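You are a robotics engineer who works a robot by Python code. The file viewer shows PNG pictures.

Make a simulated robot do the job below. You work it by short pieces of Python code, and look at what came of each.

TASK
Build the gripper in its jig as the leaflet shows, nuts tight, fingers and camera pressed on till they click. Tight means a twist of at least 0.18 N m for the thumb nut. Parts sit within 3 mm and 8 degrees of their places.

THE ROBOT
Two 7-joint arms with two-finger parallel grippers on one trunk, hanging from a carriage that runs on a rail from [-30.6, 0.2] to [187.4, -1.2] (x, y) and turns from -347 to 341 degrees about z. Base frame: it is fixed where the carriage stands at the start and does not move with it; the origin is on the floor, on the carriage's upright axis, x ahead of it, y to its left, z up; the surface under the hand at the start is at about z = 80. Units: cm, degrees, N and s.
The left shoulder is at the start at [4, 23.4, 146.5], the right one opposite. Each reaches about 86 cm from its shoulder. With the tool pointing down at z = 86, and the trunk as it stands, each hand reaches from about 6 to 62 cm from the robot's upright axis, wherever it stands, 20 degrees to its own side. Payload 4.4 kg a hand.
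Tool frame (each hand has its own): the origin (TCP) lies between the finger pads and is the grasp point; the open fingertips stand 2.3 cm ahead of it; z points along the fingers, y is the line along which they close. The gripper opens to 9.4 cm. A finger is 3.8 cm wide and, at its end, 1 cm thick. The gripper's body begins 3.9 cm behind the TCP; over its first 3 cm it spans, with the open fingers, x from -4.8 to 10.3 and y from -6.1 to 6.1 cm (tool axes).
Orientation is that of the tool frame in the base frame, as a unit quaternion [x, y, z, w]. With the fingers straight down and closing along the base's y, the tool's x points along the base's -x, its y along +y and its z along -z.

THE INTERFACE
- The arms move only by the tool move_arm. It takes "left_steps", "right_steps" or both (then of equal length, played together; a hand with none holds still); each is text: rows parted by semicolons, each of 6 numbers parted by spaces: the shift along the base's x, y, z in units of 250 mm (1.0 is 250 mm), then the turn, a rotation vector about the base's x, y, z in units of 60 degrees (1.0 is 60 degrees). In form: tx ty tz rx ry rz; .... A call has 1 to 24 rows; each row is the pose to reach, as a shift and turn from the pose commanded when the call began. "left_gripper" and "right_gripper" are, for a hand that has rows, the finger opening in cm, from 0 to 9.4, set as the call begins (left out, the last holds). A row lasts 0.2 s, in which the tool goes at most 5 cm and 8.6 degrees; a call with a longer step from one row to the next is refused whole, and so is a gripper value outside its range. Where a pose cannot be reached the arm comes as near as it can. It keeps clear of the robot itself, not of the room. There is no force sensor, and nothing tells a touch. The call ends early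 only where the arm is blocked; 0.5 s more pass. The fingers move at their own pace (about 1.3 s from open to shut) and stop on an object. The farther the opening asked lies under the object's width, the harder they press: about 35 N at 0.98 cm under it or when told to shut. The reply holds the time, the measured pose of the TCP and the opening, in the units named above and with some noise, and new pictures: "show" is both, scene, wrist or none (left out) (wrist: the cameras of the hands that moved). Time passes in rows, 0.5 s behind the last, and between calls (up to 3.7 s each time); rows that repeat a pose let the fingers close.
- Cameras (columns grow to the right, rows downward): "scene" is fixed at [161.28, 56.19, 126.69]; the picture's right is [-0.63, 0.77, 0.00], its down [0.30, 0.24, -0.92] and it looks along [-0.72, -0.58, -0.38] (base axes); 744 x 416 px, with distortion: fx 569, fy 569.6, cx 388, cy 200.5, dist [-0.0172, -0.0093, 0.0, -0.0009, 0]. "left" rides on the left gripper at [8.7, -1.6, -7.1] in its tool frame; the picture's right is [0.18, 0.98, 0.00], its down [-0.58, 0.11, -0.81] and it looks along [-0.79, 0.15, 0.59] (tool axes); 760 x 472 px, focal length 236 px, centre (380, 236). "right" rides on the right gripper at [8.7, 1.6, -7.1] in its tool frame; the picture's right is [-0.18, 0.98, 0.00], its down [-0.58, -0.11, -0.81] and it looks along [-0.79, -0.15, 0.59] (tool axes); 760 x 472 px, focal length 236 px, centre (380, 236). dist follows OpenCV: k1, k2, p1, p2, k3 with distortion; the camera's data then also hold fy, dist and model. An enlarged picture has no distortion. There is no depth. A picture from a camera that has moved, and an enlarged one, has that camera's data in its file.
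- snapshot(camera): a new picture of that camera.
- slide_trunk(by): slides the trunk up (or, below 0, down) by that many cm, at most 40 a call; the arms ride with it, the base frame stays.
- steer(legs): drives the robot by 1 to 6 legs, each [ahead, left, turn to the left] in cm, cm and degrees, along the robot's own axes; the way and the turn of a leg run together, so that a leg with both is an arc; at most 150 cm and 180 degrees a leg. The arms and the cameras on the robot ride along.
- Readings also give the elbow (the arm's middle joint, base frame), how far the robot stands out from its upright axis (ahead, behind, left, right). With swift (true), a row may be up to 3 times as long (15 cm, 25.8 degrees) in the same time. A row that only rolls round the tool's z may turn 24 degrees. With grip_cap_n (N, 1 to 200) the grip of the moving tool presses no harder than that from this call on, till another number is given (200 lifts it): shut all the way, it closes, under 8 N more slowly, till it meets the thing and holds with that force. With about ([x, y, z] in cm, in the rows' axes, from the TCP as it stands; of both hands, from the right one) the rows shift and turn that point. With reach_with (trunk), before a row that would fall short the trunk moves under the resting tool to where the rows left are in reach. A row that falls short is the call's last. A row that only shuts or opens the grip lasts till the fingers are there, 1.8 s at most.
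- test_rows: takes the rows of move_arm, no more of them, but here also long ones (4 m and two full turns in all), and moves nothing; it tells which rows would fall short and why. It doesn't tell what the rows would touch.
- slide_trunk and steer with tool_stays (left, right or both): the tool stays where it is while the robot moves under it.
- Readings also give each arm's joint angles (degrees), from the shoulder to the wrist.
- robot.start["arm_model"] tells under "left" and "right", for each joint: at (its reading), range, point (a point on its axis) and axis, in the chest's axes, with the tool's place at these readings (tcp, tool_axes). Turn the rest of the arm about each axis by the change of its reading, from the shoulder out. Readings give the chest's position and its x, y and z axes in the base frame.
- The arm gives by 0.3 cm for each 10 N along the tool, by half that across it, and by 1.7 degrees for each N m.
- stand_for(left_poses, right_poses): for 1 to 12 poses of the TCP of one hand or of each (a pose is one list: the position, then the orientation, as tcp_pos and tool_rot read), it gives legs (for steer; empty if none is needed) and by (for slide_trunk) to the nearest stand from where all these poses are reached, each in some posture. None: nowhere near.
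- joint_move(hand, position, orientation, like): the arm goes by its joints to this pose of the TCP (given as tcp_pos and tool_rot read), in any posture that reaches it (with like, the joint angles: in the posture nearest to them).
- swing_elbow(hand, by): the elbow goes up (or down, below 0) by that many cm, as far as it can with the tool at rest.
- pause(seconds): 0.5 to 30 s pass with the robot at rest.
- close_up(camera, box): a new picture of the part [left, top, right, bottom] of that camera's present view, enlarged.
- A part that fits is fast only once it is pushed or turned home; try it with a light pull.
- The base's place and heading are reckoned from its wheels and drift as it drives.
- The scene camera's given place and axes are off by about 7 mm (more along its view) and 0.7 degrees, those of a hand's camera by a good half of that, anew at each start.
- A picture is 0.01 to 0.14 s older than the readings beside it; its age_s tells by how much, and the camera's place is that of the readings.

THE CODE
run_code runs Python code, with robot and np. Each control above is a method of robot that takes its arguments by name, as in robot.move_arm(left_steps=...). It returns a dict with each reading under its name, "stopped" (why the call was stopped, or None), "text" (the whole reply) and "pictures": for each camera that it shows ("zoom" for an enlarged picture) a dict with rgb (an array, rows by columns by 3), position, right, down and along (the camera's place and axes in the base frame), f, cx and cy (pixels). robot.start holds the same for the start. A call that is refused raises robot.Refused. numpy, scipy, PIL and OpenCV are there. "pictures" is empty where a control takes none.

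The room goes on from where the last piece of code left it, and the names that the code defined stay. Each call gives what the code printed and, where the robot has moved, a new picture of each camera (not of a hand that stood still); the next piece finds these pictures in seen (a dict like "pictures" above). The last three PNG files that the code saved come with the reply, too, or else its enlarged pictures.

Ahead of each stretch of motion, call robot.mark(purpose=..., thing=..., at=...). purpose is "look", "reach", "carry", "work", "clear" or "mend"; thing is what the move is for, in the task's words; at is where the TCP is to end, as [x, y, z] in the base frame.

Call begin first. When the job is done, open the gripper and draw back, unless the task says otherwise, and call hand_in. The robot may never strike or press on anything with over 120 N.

Request:
begin()

```text
The code runs in /workdir/runs/start0.
time: 0.0
left_tcp_pos: [49.5, 16.37, 114.06]
left_tool_rot: [0.0, 1.0, -0.001, 0.0]
left_finger_gap: 9.39
left_joint angles: [44.5, 31.3, -53.5, 102.6, 54.0, -104.4, 54.0]
left_elbow: [28.65, 40.77, 124.09]
right_tcp_pos: [47.18, -23.09, 107.88]
right_tool_rot: [0.0, 1.0, 0.001, -0.001]
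right_finger_gap: 9.41
right_joint angles: [19.5, 20.4, -20.9, 102.9, 27.6, -112.7, 26.0]
right_elbow: [18.72, -35.55, 113.75]
trunk travel left (down, up): [-68.2, 8.8]
robot x, y, heading: [-0.1, 0.34, -0.0]
stands out: [54.9, 9.4, 48.9, 42.9]
chest position: [-0.05, -0.04, 146.52]
chest axes: [[1.0, 0.0, 0.0], [0.0, 1.0, 0.0], [0.0, 0.0, 1.0]]
at 0 s; pictures: scene, right, left
```

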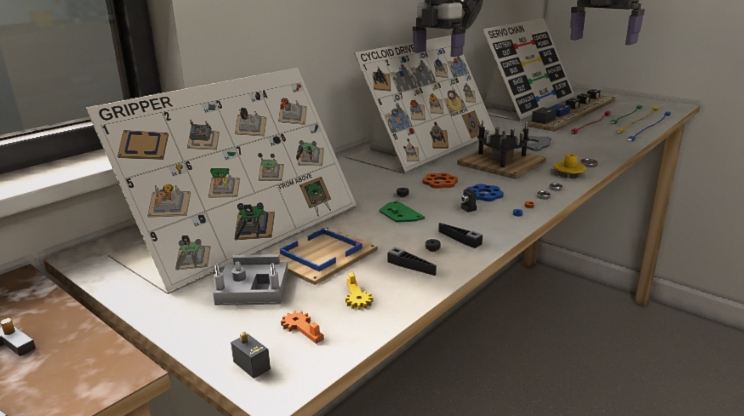

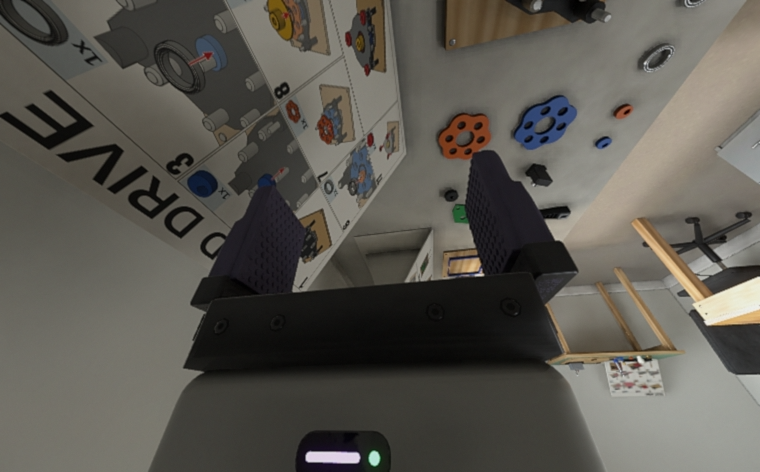

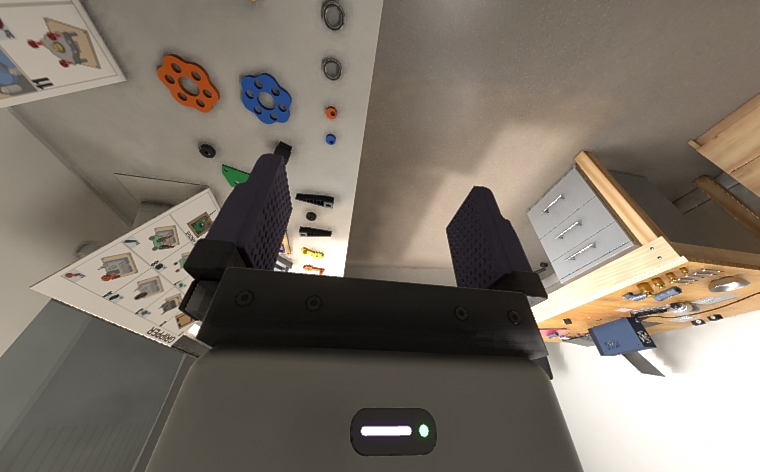

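```python
from PIL import Image
import os
print(os.getcwd())
print(robot.start.keys())
print(robot.start['arm_model'])
def sv(p,name,scale=1):
    im=Image.fromarray(p['rgb'] if isinstance(p,dict) else p)
    if scale!=1: im=im.resize((int(im.width*scale),int(im.height*scale)),Image.LANCZOS)
    im.save(name)
r=robot.close_up(camera='scene',box=[80,60,370,300])
p=r['pictures']['zoom']; print({k:v for k,v in p.items() if k!='rgb'},p['rgb'].shape)
sv(p,'a.png')
```

```text
/workdir/runs/start0
dict_keys(['stopped', 'text', 'time', 'left_tcp_pos', 'left_tool_rot', 'left_finger_gap', 'left_joint angles', 'left_elbow', 'right_tcp_pos', 'right_tool_rot', 'right_finger_gap', 'right_joint angles', 'right_elbow', 'trunk travel left (down, up)', 'robot x, y, heading', 'stands out', 'chest position', 'chest axes', 'pictures', 'arm_model'])
{'left': {'at': [44.46, 31.33, -53.51, 102.56, 54.0, -104.37, 53.97], 'range': [[-66.0, 170.0], [-23.0, 147.0], [-147.0, 147.0], [2.0, 144.0], [-164.0, 164.0], [-115.0, 115.0], [-172.0, 172.0]], 'point': [[4.0, 16.14, 0.0], [4.0, 23.44, 0.0], [10.72, 29.28, -6.85], [28.65, 40.76, -22.46], [36.9, 33.72, -21.66], [49.51, 16.38, -16.17], [49.51, 16.38, -21.67]], 'axis': [[0.0, -1.0, 0.0], [0.7137, 0.0, 0.7004], [-0.5983, -0.52, 0.6096], [-0.3572, -0.508, -0.7838], [-0.5699, 0.7834, -0.2479], [-0.8087, -0.5883, 0.0], [0.0001, -0.0002, 1.0]], 'slides': [False, False, False, False, False, False, False], 'tcp': [49.51, 16.38, -32.37], 'tool_axes': [[-1.0, -0.0001, 0.0001], [-0.0001, 1.0, 0.0002], [-0.0001, 0.0002, -1.0]]}, 'right': {'at': [19.52, 20.43, -20.95, 102.86, 27.56, -112.73, 26.0], 'range': [[-66.0, 170.0], [-23.0, 147.0], [-147.0, 147.0], [2.0, 144.0], [-164.0, 164.0], [-115.0, 115.0], [-172.0, 172.0]], 'point': [[4.0, -16.14, 0.0], [4.0, -23.43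, 0.0], [7.52, -27.36, -9.92], [18.61, -35.46, -32.47], [28.84, -32.08, -31.0], [47.19, -23.13, -22.46], [47.19, -23.13, -27.96]], 'axis': [[0.0, -1.0, 0.0], [-0.9425, 0.0, -0.3341], [0.3131, -0.3491, -0.8832], [0.228, -0.8752, 0.4268], [0.8291, 0.4043, 0.3861], [0.4383, -0.8988, -0.0001], [-0.0003, 0.0, -1.0]], 'slides': [False, False, False, False, False, False, False], 'tcp': [47.19, -23.13, -38.66], 'tool_axes': [[-1.0, 0.0001, 0.0003], [0.0001, 1.0, 0.0], [-0.0003, 0.0, -1.0]]}}
{'position': array([161.28,  56.19, 126.69]), 'right': array([-0.6324,  0.7747,  0.    ]), 'down': array([ 0.296 ,  0.2416, -0.9241]), 'along': array([-0.7159, -0.5844, -0.3821]), 'f': 983.5, 'cx': 655.1, 'cy': 244.0, 'age_s': 0.099} (417, 744, 3)
at 0 s; pictures: a.png
```

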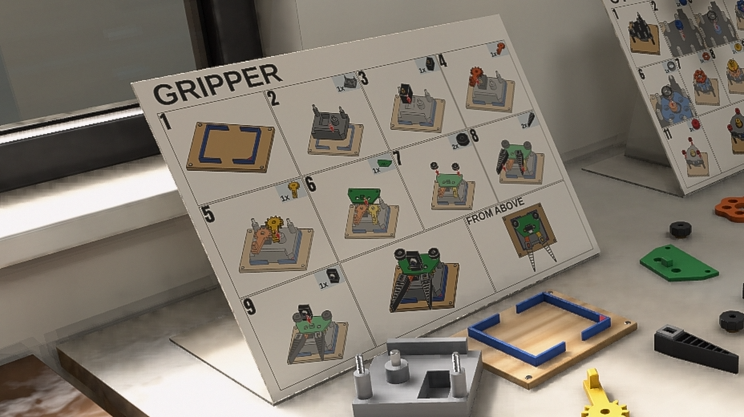

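```python
def zoom(box,cam='scene',name=None,scale=1):
    r=robot.close_up(camera=cam,box=box)
    p=r['pictures']['zoom']
    if name: sv(p,name,scale)
    return p
def tile(ps,name,cols=2):
    ims=[p['rgb'] for p in ps]
    h=max(i.shape[0] for i in ims); w=max(i.shape[1] for i in ims)
    rows=(len(ims)+cols-1)//cols
    out=np.zeros((h*rows,w*cols,3),np.uint8)
    for k,i in enumerate(ims):
        out[(k//cols)*h:(k//cols)*h+i.shape[0],(k%cols)*w:(k%cols)*w+i.shape[1]]=i
    Image.fromarray(out).save(name)
def zc(u,v,w=124,cam='scene'):
    h=w*416/744 if cam=='scene' else w*472/760
    return zoom([u-w/2,v-h/2,u+w/2,v+h/2],cam)
cs=[(142,143),(200,130),(247,115),(292,108),(170,195),(222,180),(270,162),(308,148),(195,250),(255,222),(312,195)]
ps=[zc(u,v,110) for u,v in cs]
tile(ps[:4],'a.png');tile(ps[4:8],'b.png');tile(ps[8:],'c.png')
```

```text
at 0 s; pictures: a.png, b.png, c.png
```

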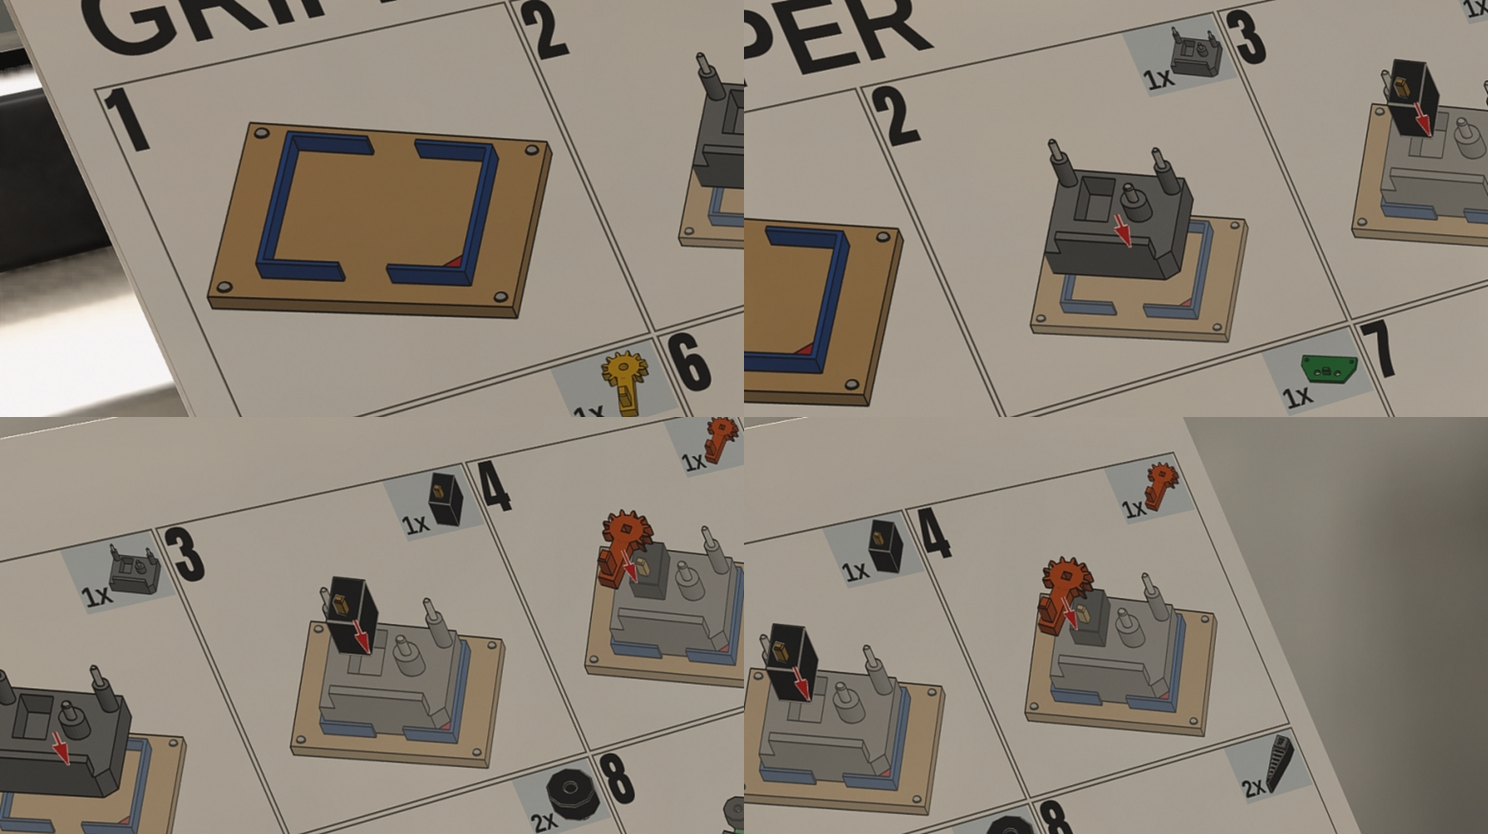

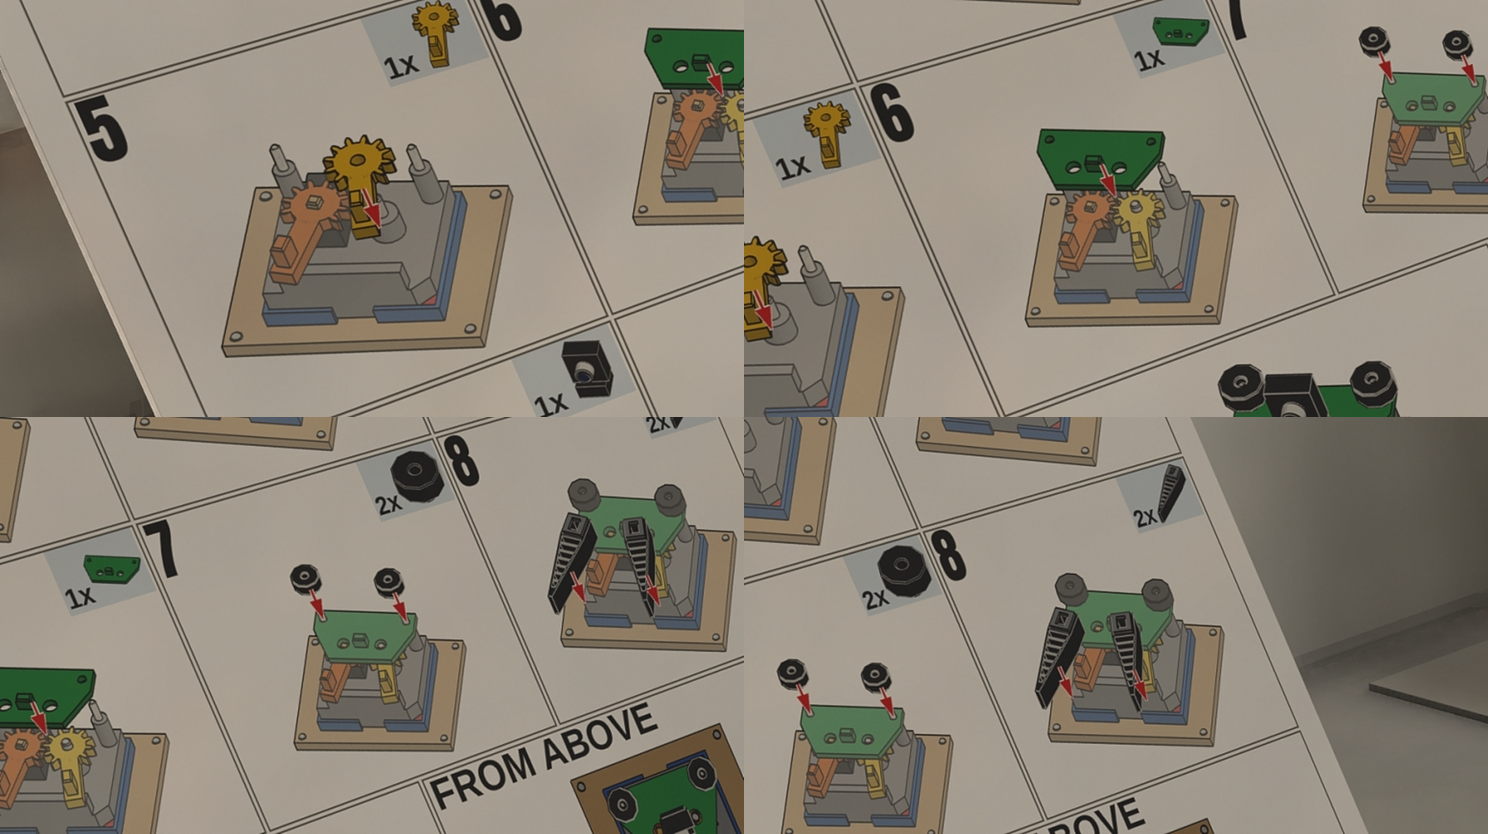

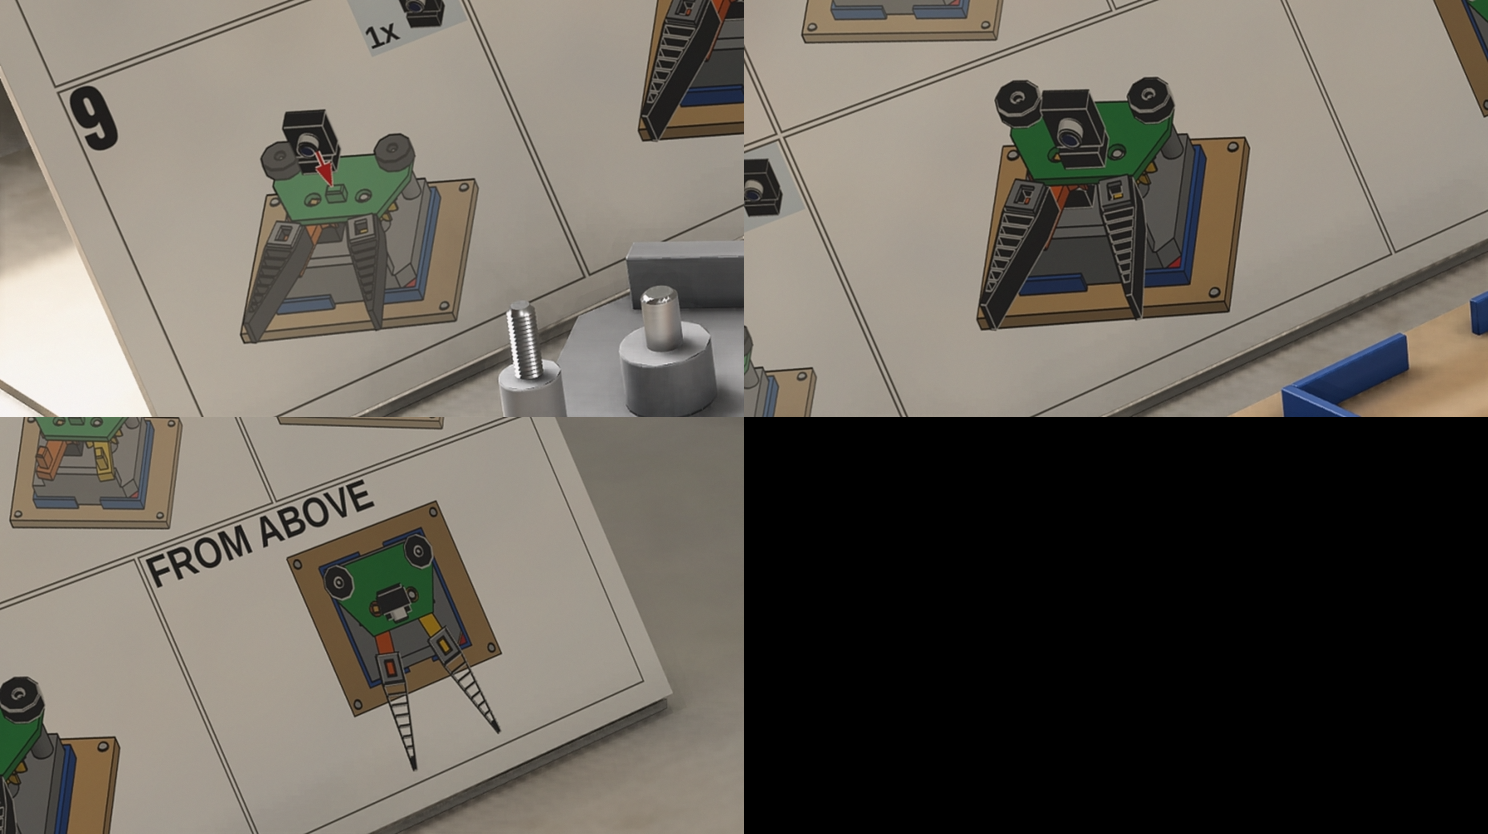

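```python
cs=[(250,282),(325,255),(252,352),(302,326),(357,292),(412,262),(402,205),(462,222)]
ps=[zc(u,v,124) for u,v in cs]
tile(ps[:4],'a.png');tile(ps[4:8],'b.png')
zoom([190,160,520,390],name='c.png',scale=2)
```

```text
at 0 s; pictures: a.png, b.png, c.png
```

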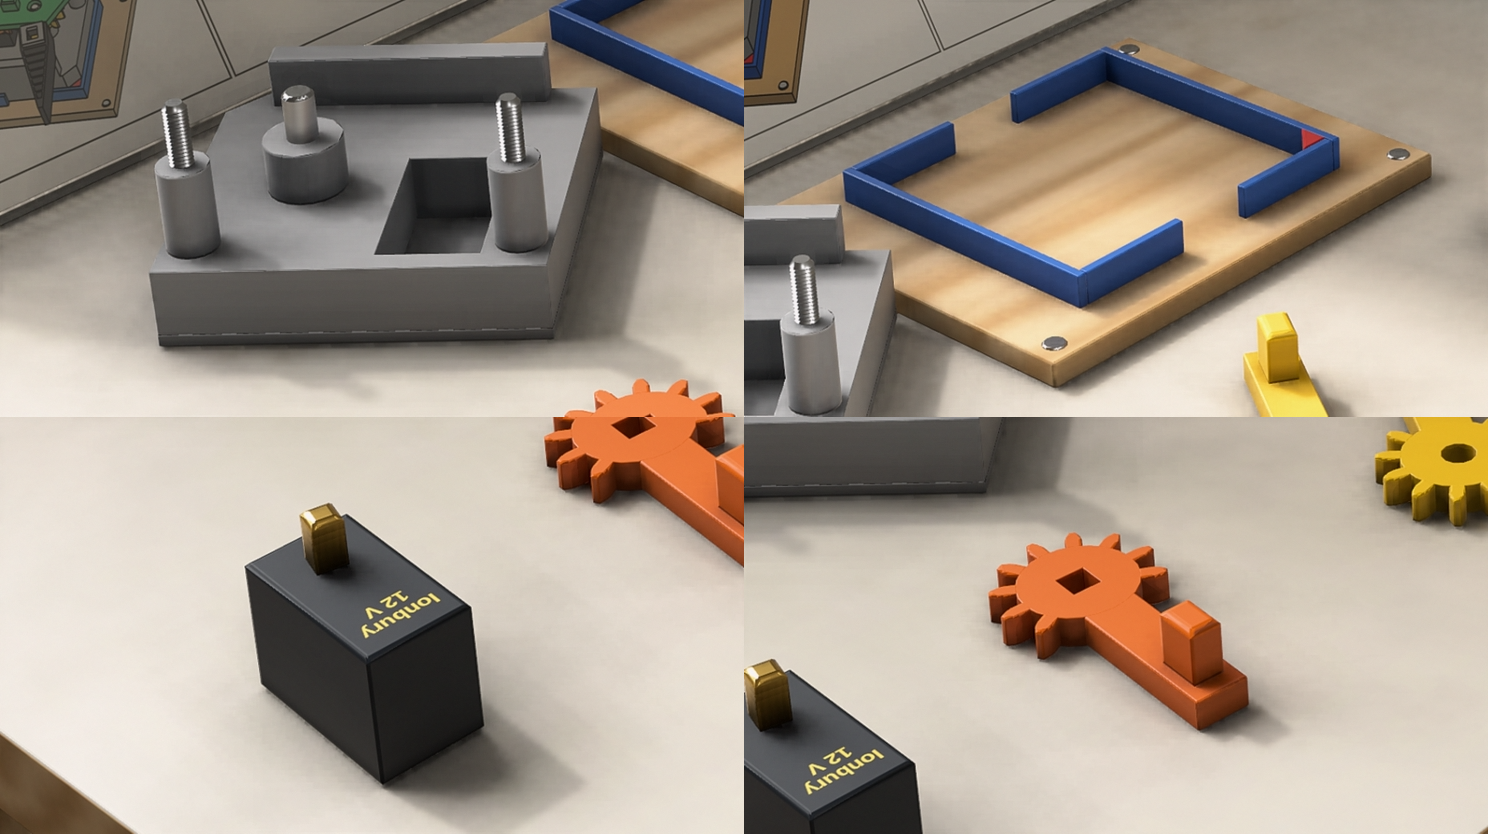

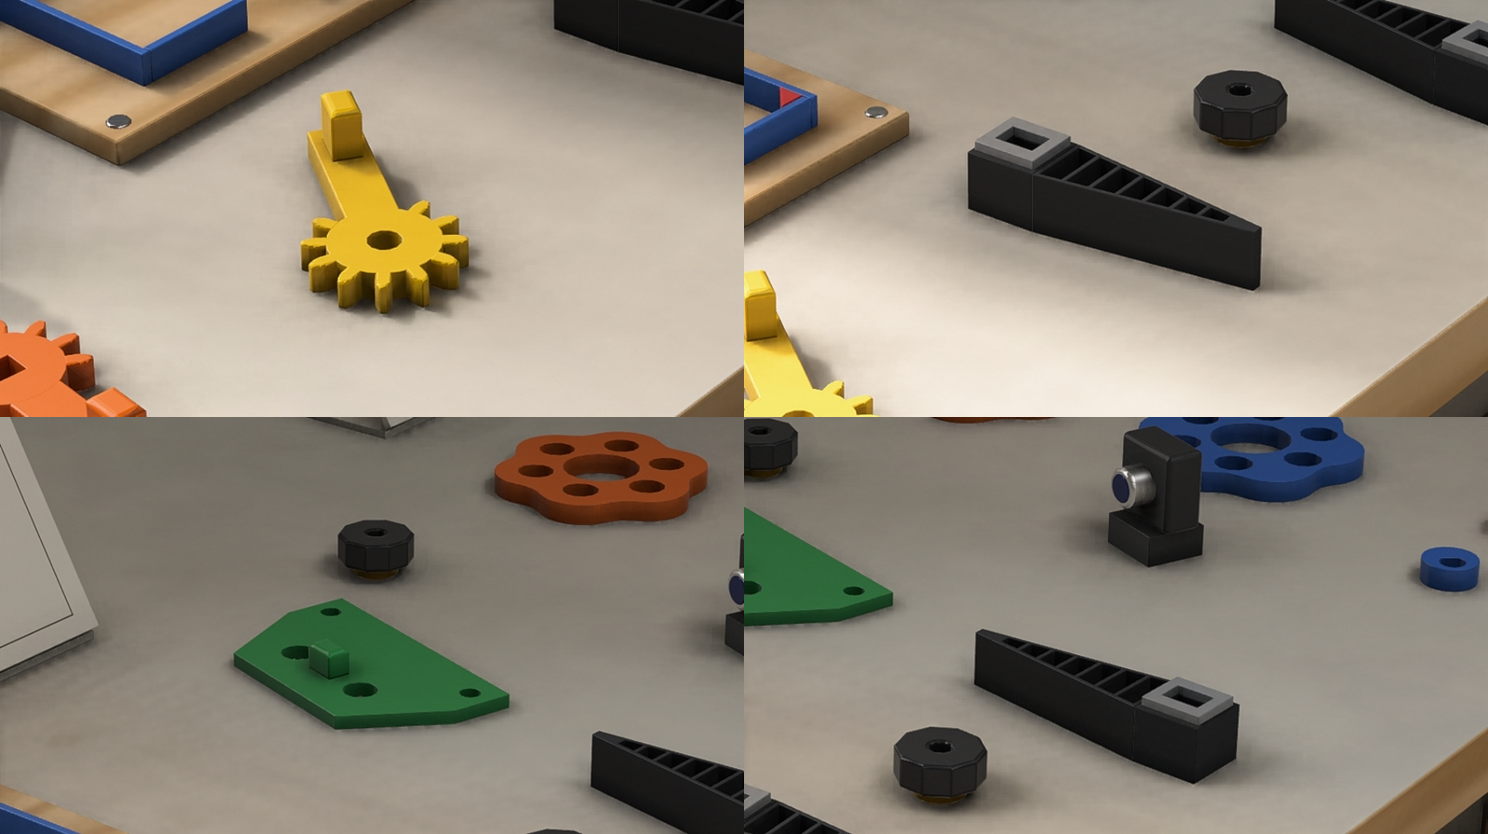

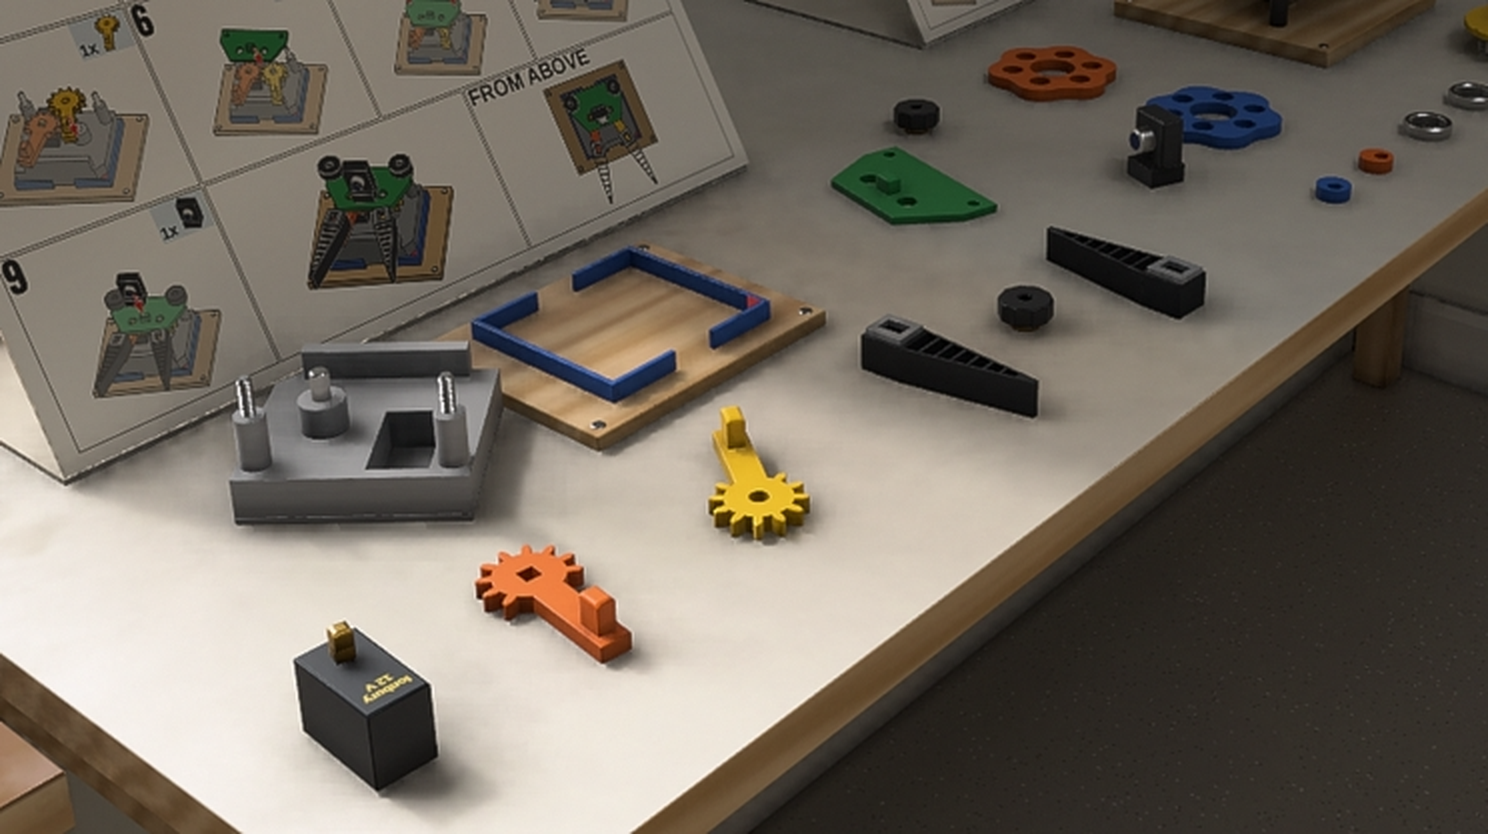

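```python
import cv2
from scipy.spatial.transform import Rotation as Rot
S=robot.start['pictures']['scene']
print({k:v for k,v in S.items() if k!='rgb'})
for c in ['left','right']:
    print({k:v for k,v in robot.start['pictures'][c].items() if k!='rgb'})
def ray(p,u,v):
    if 'dist' in p and p.get('dist') is not None:
        K=np.array([[p['f'],0,p['cx']],[0,p.get('fy',p['f']),p['cy']],[0,0,1]])
        x,y=cv2.undistortPoints(np.array([[[u,v]]],float),K,np.array(p['dist'],float))[0,0]
    else:
        x=(u-p['cx'])/p['f'];y=(v-p['cy'])/p['f']
    d=np.array(p['right'])*x+np.array(p['down'])*y+np.array(p['along'])
    return np.array(p['position'],float),d/np.linalg.norm(d)
def onz(p,u,v,z):
    o,d=ray(p,u,v); return o+d*(z-o[2])/d[2]
for n,(u,v,z) in dict(housing=(250,290,82),jig=(322,250,81),servo=(251,350,84),orange=(295,319,81),yellow=(359,297,81),f1=(397,252,82),f2=(473,235,82),nut1=(433,242,82),nut2=(403,190,82),green=(400,210,80.5),cam=(469,208,80),
   t1=(45,262,80),t2=(700,105,80),t3=(300,416,80),lf1=(168,292,80),lf2=(356,205,80),cy1=(406,171,80),cy2=(495,135,80)).items():
    print(n,onz(S,u,v,z).round(1))
```

```text
{'position': array([161.28,  56.19, 126.69]), 'right': array([-0.6324,  0.7747,  0.    ]), 'down': array([ 0.296 ,  0.2416, -0.9241]), 'along': array([-0.7159, -0.5844, -0.3821]), 'f': 569.0, 'cx': 388.0, 'cy': 200.5, 'fy': 569.6, 'dist': array([-0.0172, -0.0093,  0.    , -0.0009,  0.    ]), 'model': 'radial', 'age_s': 0.099}
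{'position': array([ 40.74,  14.85, 121.21]), 'right': array([-0.1831,  0.9831,  0.001 ]), 'down': array([0.5811, 0.1074, 0.8068]), 'along': array([ 0.793 ,  0.1483, -0.5909]), 'f': 235.7, 'cx': 380.0, 'cy': 236.0, 'age_s': 0.086}
{'position': array([ 38.52, -21.4 , 114.91]), 'right': array([ 1.832e-01,  9.831e-01, -4.000e-04]), 'down': array([ 0.5813, -0.108 ,  0.8064]), 'along': array([ 0.7928, -0.148 , -0.5912]), 'f': 235.7, 'cx': 380.0, 'cy': 236.0, 'age_s': 0.092}
housing [117.6  -6.   82. ]
jig [100.3  -8.4  81. ]
servo [128.1   7.9  84. ]
orange [117.5   3.6  81. ]
yellow [107.6   6.8  81. ]
f1 [94.2  3.4 82. ]
f2 [80.4  9.9 82. ]
nut1 [87.3  5.9 82. ]
nut2 [ 70.9 -13.4  82. ]
green [77.1 -9.3 80.5]
cam [66.3  0.4 80. ]
t1 [132.2 -43.3  80. ]
t2 [-69.2  15.5  80. ]
t3 [129.1  17.1  80. ]
lf1 [124.1 -18.2  80. ]
lf2 [ 80.  -18.9  80. ]
cy1 [ 56.3 -23.8  80. ]
cy2 [ 14.1 -22.8  80. ]
at 0 s; pictures: none, as the robot has not moved
```

```python
import time
from PIL import ImageDraw
def gridimg(p,scale=2,step=50,crop=None):
    im=Image.fromarray(p['rgb'])
    x0,y0,x1,y1=crop if crop else (0,0,im.width,im.height)
    im=im.crop((x0,y0,x1,y1)).resize((int((x1-x0)*scale),int((y1-y0)*scale)),Image.BICUBIC)
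    return im
Zh=zc(250,282,124); Zj=zc(325,255,124)
for z in (Zh,Zj): print({k:v for k,v in z.items() if k!='rgb'})
gridimg(Zh).save('a.png');gridimg(Zj).save('b.png')
```

```text
{'position': array([161.28,  56.19, 126.69]), 'right': array([-0.6324,  0.7747,  0.    ]), 'down': array([ 0.296 ,  0.2416, -0.9241]), 'along': array([-0.7159, -0.5844, -0.3821]), 'f': 3404.4, 'cx': 1198.8, 'cy': -279.7, 'age_s': 0.099}
{'position': array([161.28,  56.19, 126.69]), 'right': array([-0.6324,  0.7747,  0.    ]), 'down': array([ 0.296 ,  0.2416, -0.9241]), 'along': array([-0.7159, -0.5844, -0.3821]), 'f': 3411.4, 'cx': 750.0, 'cy': -118.2, 'age_s': 0.099}
at 0 s; pictures: a.png, b.png
```

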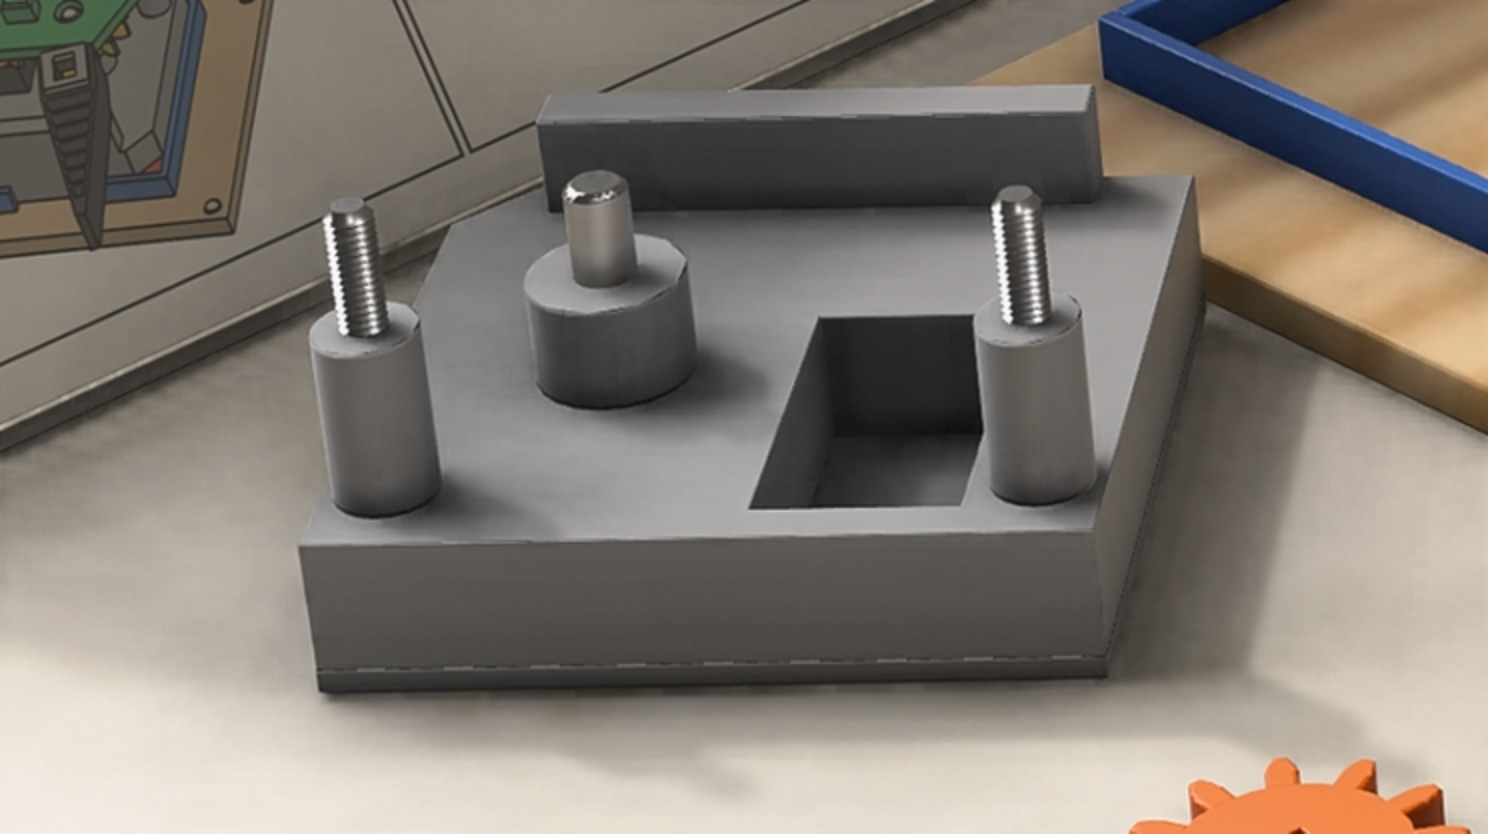

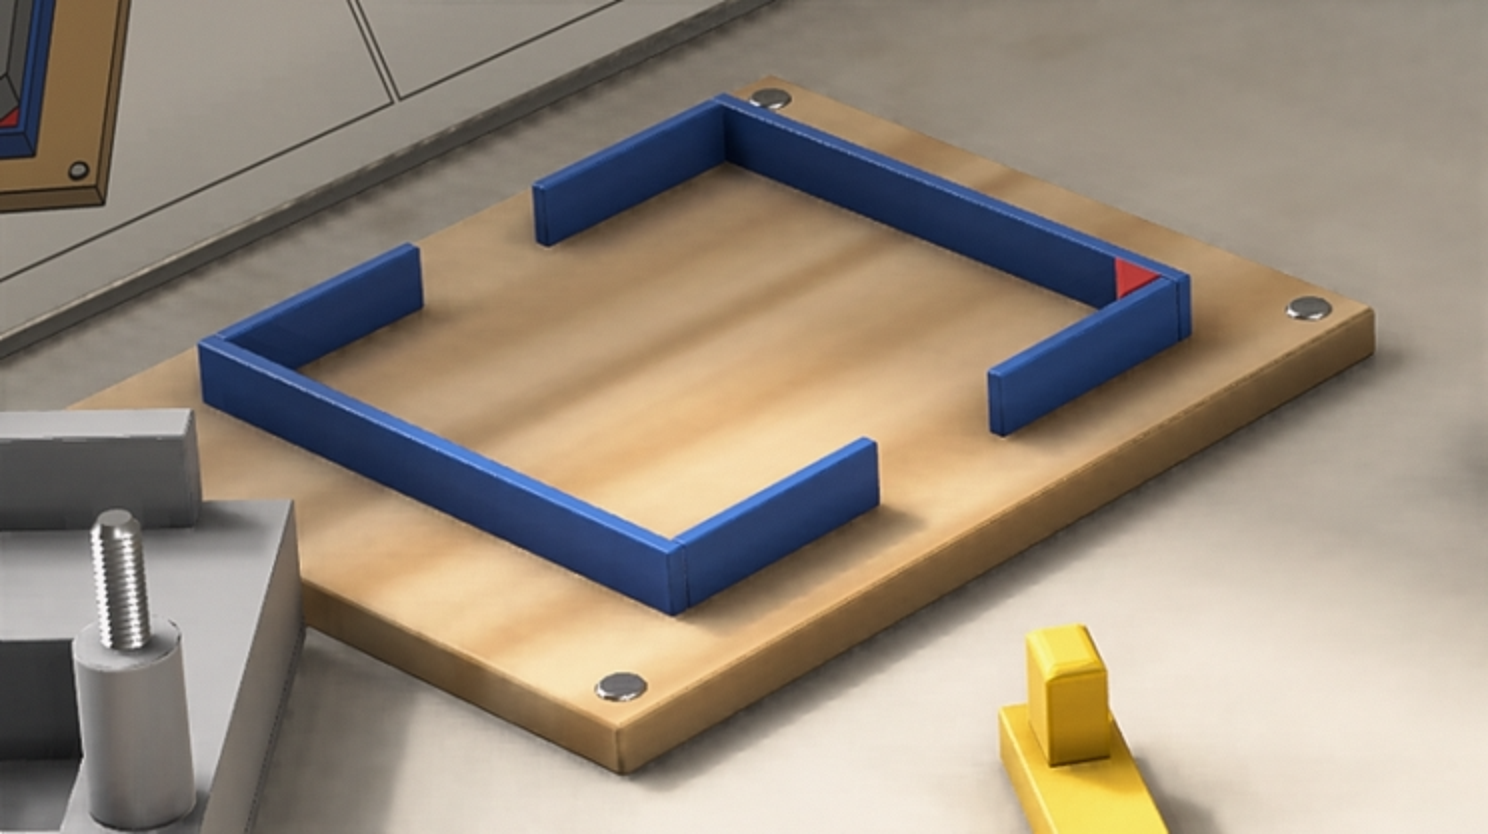

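```python
def P2(p,u,v,z,s=2): return onz(p,u/s,v/s,z)
def height(p,top,bot,zb,s=2):
    b=P2(p,*bot,zb,s); o,d=ray(p,top[0]/s,top[1]/s)
    t=np.dot(b[:2]-o[:2],d[:2])/np.dot(d[:2],d[:2]); return (o+t*d)[2]-zb
print('h',height(Zh,(299,546),(319,692),80),height(Zh,(1092,531),(1107,677),80))
H=2.2
A=P2(Zh,299,546,80+H);B=P2(Zh,1092,531,80+H);C=P2(Zh,1194,176,80+H);D=P2(Zh,450,226,80+H)
print(A,B,C,D,np.linalg.norm(A-B),np.linalg.norm(B-C))
ex=(B-A)/np.linalg.norm(B-A); ey=(C-B)/np.linalg.norm(C-B); print(np.degrees(np.arctan2(ey[1],ey[0])),np.degrees(np.arctan2(ex[1],ex[0])))
cen=(A+C)/2; print('cen',cen)
def loc(q): return np.array([np.dot(q-cen,ex),np.dot(q-cen,ey),q[2]-80]).round(2)
for n,(u,v,z) in dict(D=(450,226,H),pk1=(749,509,H),pk2=(819,317,H),pk3=(961,505,H),railb1=(550,211,H),railb2=(1092,203,H),railb3=(1103,177,H),post=(617,369,H),s1=(386,487,H),s2=(1043,472,H)).items(): print(n,loc(P2(Zh,u,v,80+z)))
print('rail h',height(Zh,(1085,112),(1092,203),80+H),'post',height(Zh,(608,275),(617,369),80+H),height(Zh,(596,182),(617,369),80+H),'stand',height(Zh,(365,328),(386,487),80+H),height(Zh,(347,205),(386,487),80+H))
print('board',height(Zj,(620,727),(622,774),80),'fence',height(Zj,(671,545),(674,615),80.8))
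zt=81.9
J=[P2(Zj,*q,zt) for q in [(198,343),(671,545),(1189,276),(722,94)]]
print(np.round(J,2),[np.linalg.norm(J[i]-J[i-1]) for i in range(4)])
print([P2(Zj,*q,zt).round(2) for q in [(878,442),(1001,375)]])
```

```text
h 2.10413233073227 2.1139527325585163
[121.7395263   -9.35475295  82.2       ] [115.35125739  -2.07849035  82.2       ] [108.45992867  -7.99565247  82.2       ] [115.68225733 -14.64939497  82.2       ] 9.682663735315302 9.083128270490729
-139.34933238236297 131.28184466147917
cen [115.09972748  -8.67520271  82.2       ]
D [-4.87  3.45  2.2 ]
pk1 [ 0.47 -3.87  2.2 ]
pk2 [0.49 0.89 2.2 ]
pk3 [ 3.08 -3.84  2.2 ]
railb1 [-3.63  3.83  2.2 ]
railb2 [3.62 3.87 2.2 ]
railb3 [3.66 4.6  2.2 ]
post [-1.87 -0.39  2.2 ]
s1 [-4.15 -3.23  2.2 ]
s2 [ 3.98 -3.07  2.2 ]
rail h 1.3805386175327783 post 1.3743477146850722 2.7240397436645054 stand 2.2676717689883503 3.9939927819396956
board 0.7114743753779749 fence 1.07442190176657
[[105.84 -13.02  81.9 ]
 [105.73  -3.56  81.9 ]
 [ 95.33  -3.49  81.9 ]
 [ 95.23 -13.17  81.9 ]] [np.float64(10.611263652592749), np.float64(9.468228437382342), np.float64(10.403653028297853), np.float64(9.687153473285955)]
[array([101.86,  -3.44,  81.9 ]), array([99.32, -3.48, 81.9 ])]
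at 0 s; pictures: none, as the robot has not moved
```

```python
def onx(p,u,v,x):
    o,d=ray(p,u,v); return o+d*(x-o[0])/d[0]
print('leaflet top',onx(S,87,107,124.1),onx(S,298,68,80), 'cyc',onx(S,355,52,56.3))
def quat(psi):
    a=np.radians(psi); x=np.array([np.cos(a),np.sin(a),0]); z=np.array([0,0,-1.]); y=np.cross(z,x)
    return Rot.from_matrix(np.c_[x,y,z]).as_quat()
def pose(x,y,z,psi): return [x,y,z]+[float(v) for v in quat(psi)]
L=[pose(115,-8.7,83.5,131),pose(100.5,-8.3,84,0),pose(128,8,85,180),pose(128,8,92,180),pose(117.5,4,82.6,90),pose(100.5,-8.3,95,90),pose(77,-9,82.5,90),pose(71,-13.4,82.8,120),pose(66.3,0.4,84,150),pose(80,10,83,90),pose(104,-11,90,180),pose(96,-11,90,0)]
for LL in (L,L[:6],L[5:]):
    r=robot.stand_for(left_poses=LL); print(r['text'] if r else r)
for i in range(4):
    r=robot.snapshot(camera='left'); print(r['text'][:400] if i==0 else '', r.get('left_tcp_pos'),r.get('left_tool_rot'),r['pictures']['left']['position'],r['pictures']['left']['along'])
tile([zc(445,30,124),zc(606,22,124)],'a.png')
zoom([150,120,600,400],'left','b.png',2)
```

```text
leaflet top [124.1        -33.68047391 106.77289358] [ 80.         -34.41386192 106.87953719] cyc [ 56.3        -39.89635615 107.1373303 ]
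legs: [[75.65, -0.5, 0.0]]
by: -20.0
legs: [[75.65, -0.5, 0.0]]
by: -20.0
legs: [[60.65, -0.4, 0.0]]
by: -20.0
taken None None [ 40.74  14.85 121.21] [ 0.793   0.1483 -0.5909]
 None None [ 40.74  14.85 121.21] [ 0.793   0.1483 -0.5909]
 None None [ 40.74  14.85 121.21] [ 0.793   0.1483 -0.5909]
 None None [ 40.74  14.85 121.21] [ 0.793   0.1483 -0.5909]
Traceback (most recent call last):
  File "code7", line 14, in <module>
    tile([zc(445,30,124),zc(606,22,124)],'a.png')
          ~~^^^^^^^^^^^^
  File "code2", line 17, in zc
    return zoom([u-w/2,v-h/2,u+w/2,v+h/2],cam)
  File "code2", line 3, in zoom
    r=robot.close_up(camera=cam,box=box)
Refused: -4.666666666666664 is not a number from 0 to 416
at 0 s; pictures: scene
```

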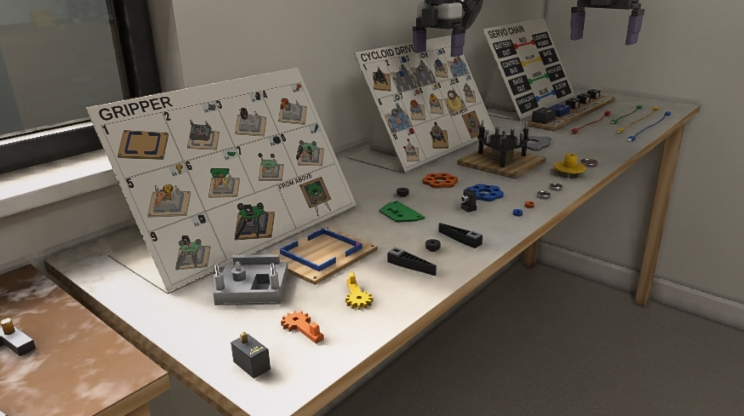

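```python
def zc(u,v,w=124,cam='scene'):
    W,Hh=(744,416) if cam=='scene' else (760,472)
    h=w*Hh/W
    u=min(max(u,w/2),W-w/2); v=min(max(v,h/2+1e-6),Hh-h/2-1e-6)
    return zoom([float(u-w/2),float(v-h/2),float(u+w/2),float(v+h/2)],cam)
Zr0=zc(445,30,124);Zl0=zc(606,22,124)
tile([Zr0,Zl0],'a.png')
zoom([150,120,600,400],'left','b.png',2)
```

```text
at 0 s; pictures: a.png, b.png
```

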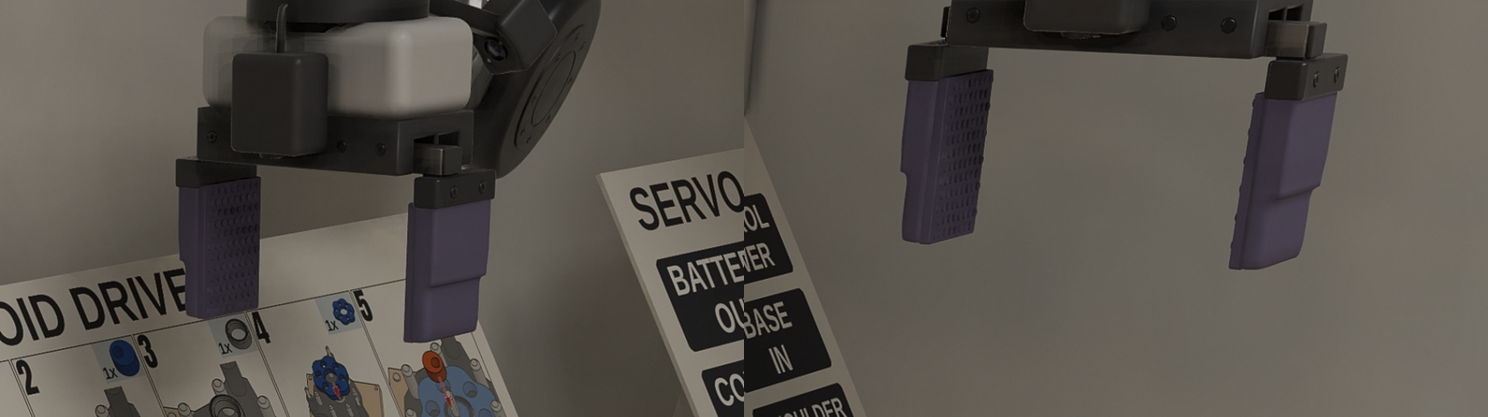

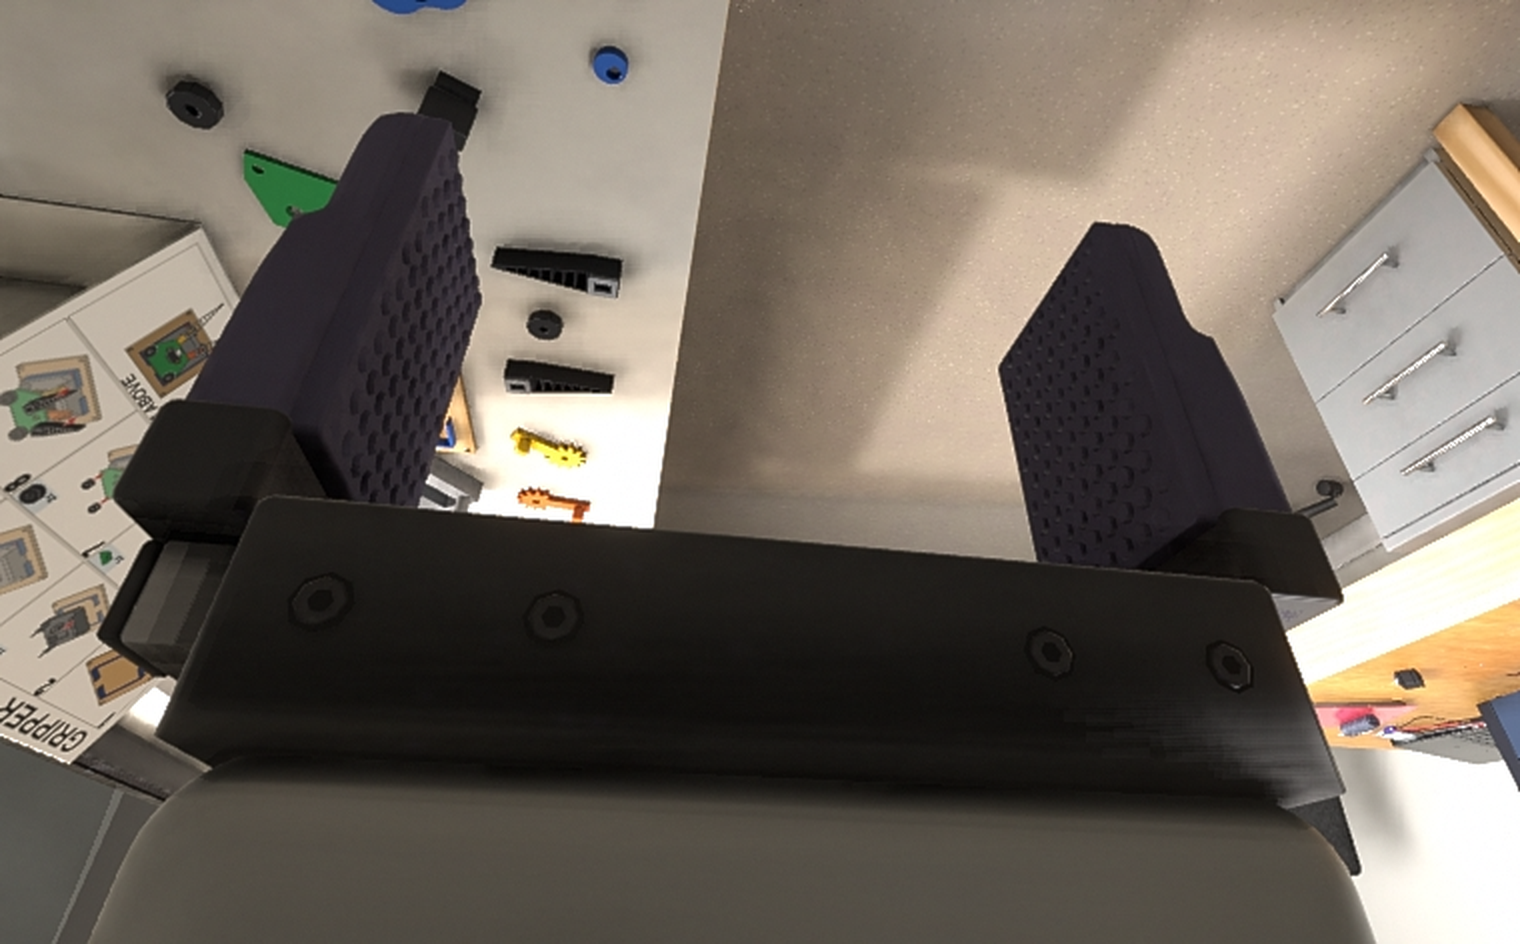

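```python
from scipy.optimize import least_squares
AM=robot.start['arm_model']
def fk(hand,q):
    m=AM[hand]; R=np.eye(3); t=np.zeros(3); pts=[]
    for i in range(7):
        p=np.array(m['point'][i]); a=np.array(m['axis'][i]); a=a/np.linalg.norm(a)
        pts.append(R@p+t)
        Ri=Rot.from_rotvec(a*np.radians(q[i]-m['at'][i])).as_matrix()
        t=t+R@(p-Ri@p); R=R@Ri
    return R@np.array(m['tcp'])+t, R@np.array(m['tool_axes']).T, np.array(pts)
def ik(hand,pos,Rm,q0,w=0.002):
    rg=np.array(AM[hand]['range']); q0=np.clip(q0,rg[:,0]+1,rg[:,1]-1)
    def f(q):
        p,R,_=fk(hand,q)
        return np.r_[p-pos,20*Rot.from_matrix(R@Rm.T).as_rotvec(),w*(q-q0)*np.array([1,1,1,1,1,1,.1])]
    s=least_squares(f,q0,bounds=(rg[:,0],rg[:,1]))
    return s.x,np.linalg.norm(s.fun[:6])
def Rpsi(psi): return Rot.from_quat(quat(psi)).as_matrix()
np.set_printoptions(suppress=True,precision=3,linewidth=160)
q0=np.array(AM['left']['at'])
def evalstand(X,by,pts):
    print('X',X,'by',by)
    for x,y,z,psi in pts:
        q,e=ik('left',np.array([x-X,y,z-146.5-by]),Rpsi(psi),q0)
        print((x,y,z,psi),q.round(0),round(e,2),'elbow',(fk('left',q)[2][3]+[X,0,146.5+by]).round(0))
p1=[(115,-8.7,83.5,131),(100.5,-8.3,84,0),(128,8,85,180),(117.5,4,82.6,90),(107,5,83,90),(100.5,-8.3,97,90),(100.5,-8.3,87,180)]
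p2=[(77,-9,82.5,90),(71,-13.4,82.8,120),(66.3,0.4,84,150),(80,10,83,90),(104,-11,88,180),(104,-11,88,0),(96,-11,90,0),(102,-3,97,180)]
evalstand(78,-12,p1);evalstand(54,-12,p2);evalstand(68,-14,p1+p2)
for tgt in [(25,-25,130),(30,-22,135),(20,-20,125),(35,-25,140)]:
    q,e=ik('right',np.array(tgt)-[0,0,146.5],Rpsi(180),np.array(AM['right']['at']))
    print(tgt,q.round(0),round(e,2),(fk('right',q)[2][3]+[0,0,146.5]).round(0))
```

```text
X 78 by -12
(115, -8.7, 83.5, 131) [ 34.   2. -77.  80.  33. -88.  23.] 0.0 elbow [103.  22. 104.]
(100.5, -8.3, 84, 0) [-29. -23. -23. 109. -20. -83. 172.] 9.03 elbow [ 68.   8. 103.]
(128, 8, 85, 180) [ 38.  16. -62.  77.  41. -85.  50.] 0.0 elbow [106.  31. 106.]
(117.5, 4, 82.6, 90) [ 31.  18. -70.  90.  35. -86. -26.] 0.0 elbow [102.  32. 104.]
(107, 5, 83, 90) [ 25.  24. -77. 107.  30. -89. -14.] 0.0 elbow [ 97.  36. 103.]
(100.5, -8.3, 97, 90) [  36.    4.  -86.  116.   39. -110.   11.] 0.0 elbow [104.  23. 104.]
(100.5, -8.3, 87, 180) [ 28.   6. -88. 104.  29. -98.  92.] 0.0 elbow [100.  24. 102.]
X 54 by -12
(77, -9, 82.5, 90) [ 26.   5. -88.  95.  26. -91.  -2.] 0.0 elbow [ 75.  24. 101.]
(71, -13.4, 82.8, 120) [ 24.  -2. -94.  93.  24. -93.  36.] 0.0 elbow [ 73.  19. 100.]
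(66.3, 0.4, 84, 150) [ 19.  19. -96. 117.  17. -96.  67.] 0.0 elbow [ 70.  33. 100.]
(80, 10, 83, 90) [ 21.  32. -77. 114.  28. -87. -14.] 0.0 elbow [ 71.  41. 104.]
(104, -11, 88, 180) [ 46.  -8. -68.  55.  39. -84.  57.] 0.0 elbow [ 85.  15. 110.]
(104, -11, 88, 0) [ 20. -23. -10.  70.  -6. -88. 172.] 11.25 elbow [ 73.   8. 103.]
(96, -11, 90, 0) [  5. -23. -18.  90. -12. -96. 172.] 11.41 elbow [ 64.   8. 101.]
(102, -3, 97, 180) [  47.    7.  -65.   86.   45. -100.   65.] 0.0 elbow [ 86.  25. 110.]
X 68 by -14
(115, -8.7, 83.5, 131) [ 41.  -3. -70.  63.  37. -85.  11.] 0.0 elbow [ 97.  18. 105.]
(100.5, -8.3, 84, 0) [-12. -23. -20. 101. -17. -91. 172.] 9.6 elbow [68.  8. 99.]
(128, 8, 85, 180) [ 49.   7. -59.  51.  44. -80.  36.] 0.0 elbow [101.  25. 109.]
(117.5, 4, 82.6, 90) [ 39.  12. -65.  74.  40. -84. -37.] 0.0 elbow [ 96.  28. 104.]
(107, 5, 83, 90) [ 32.  20. -70.  96.  36. -89. -25.] 0.0 elbow [ 92.  34. 102.]
(100.5, -8.3, 97, 90) [  42.    4.  -76.  107.   44. -108.   -1.] 0.0 elbow [ 98.  23. 105.]
(100.5, -8.3, 87, 180) [ 35.   5. -79.  96.  35. -97.  81.] 0.0 elbow [ 94.  24. 102.]
(77, -9, 82.5, 90) [  20.    4. -102.  106.   19.  -98.   15.] 0.0 elbow [85. 23. 97.]
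(71, -13.4, 82.8, 120) [  17.   -5. -108.  100.   18.  -99.   52.] 0.0 elbow [82. 17. 97.]
(66.3, 0.4, 84, 150) [  13.   15. -113.  121.    7. -102.   84.] 0.0 elbow [79. 30. 96.]
(80, 10, 83, 90) [ 15.  36. -91. 128.  14. -92.   1.] 0.0 elbow [ 80.  43. 101.]
(104, -11, 88, 180) [ 38.   0. -77.  88.  37. -96.  78.] 0.0 elbow [ 95.  21. 103.]
(104, -11, 88, 0) [ -5. -23. -23. 100. -16. -97. 172.] 11.27 elbow [72.  8. 98.]
(96, -11, 90, 0) [-19. -23. -30. 113. -23. -98. 172.] 11.05 elbow [ 64.   7. 100.]
(102, -3, 97, 180) [  41.   12.  -73.  112.   45. -109.   85.] 0.0 elbow [ 97.  28. 105.]
(25, -25, 130) [  67.   65.  -66.  144.   97. -101.   79.] 5.37 [ 22. -56. 141.]
(30, -22, 135) [  64.   51.  -49.  144.   99. -115.   89.] 1.18 [ 28. -51. 137.]
(20, -20, 125) [ 67.  50. -82. 144.  88. -98.  94.] 8.41 [ 28. -50. 136.]
(35, -25, 140) [  73.   56.  -50.  136.  103. -115.   79.] 0.0 [ 27. -53. 142.]
at 0 s; pictures: none, as the robot has not moved
```

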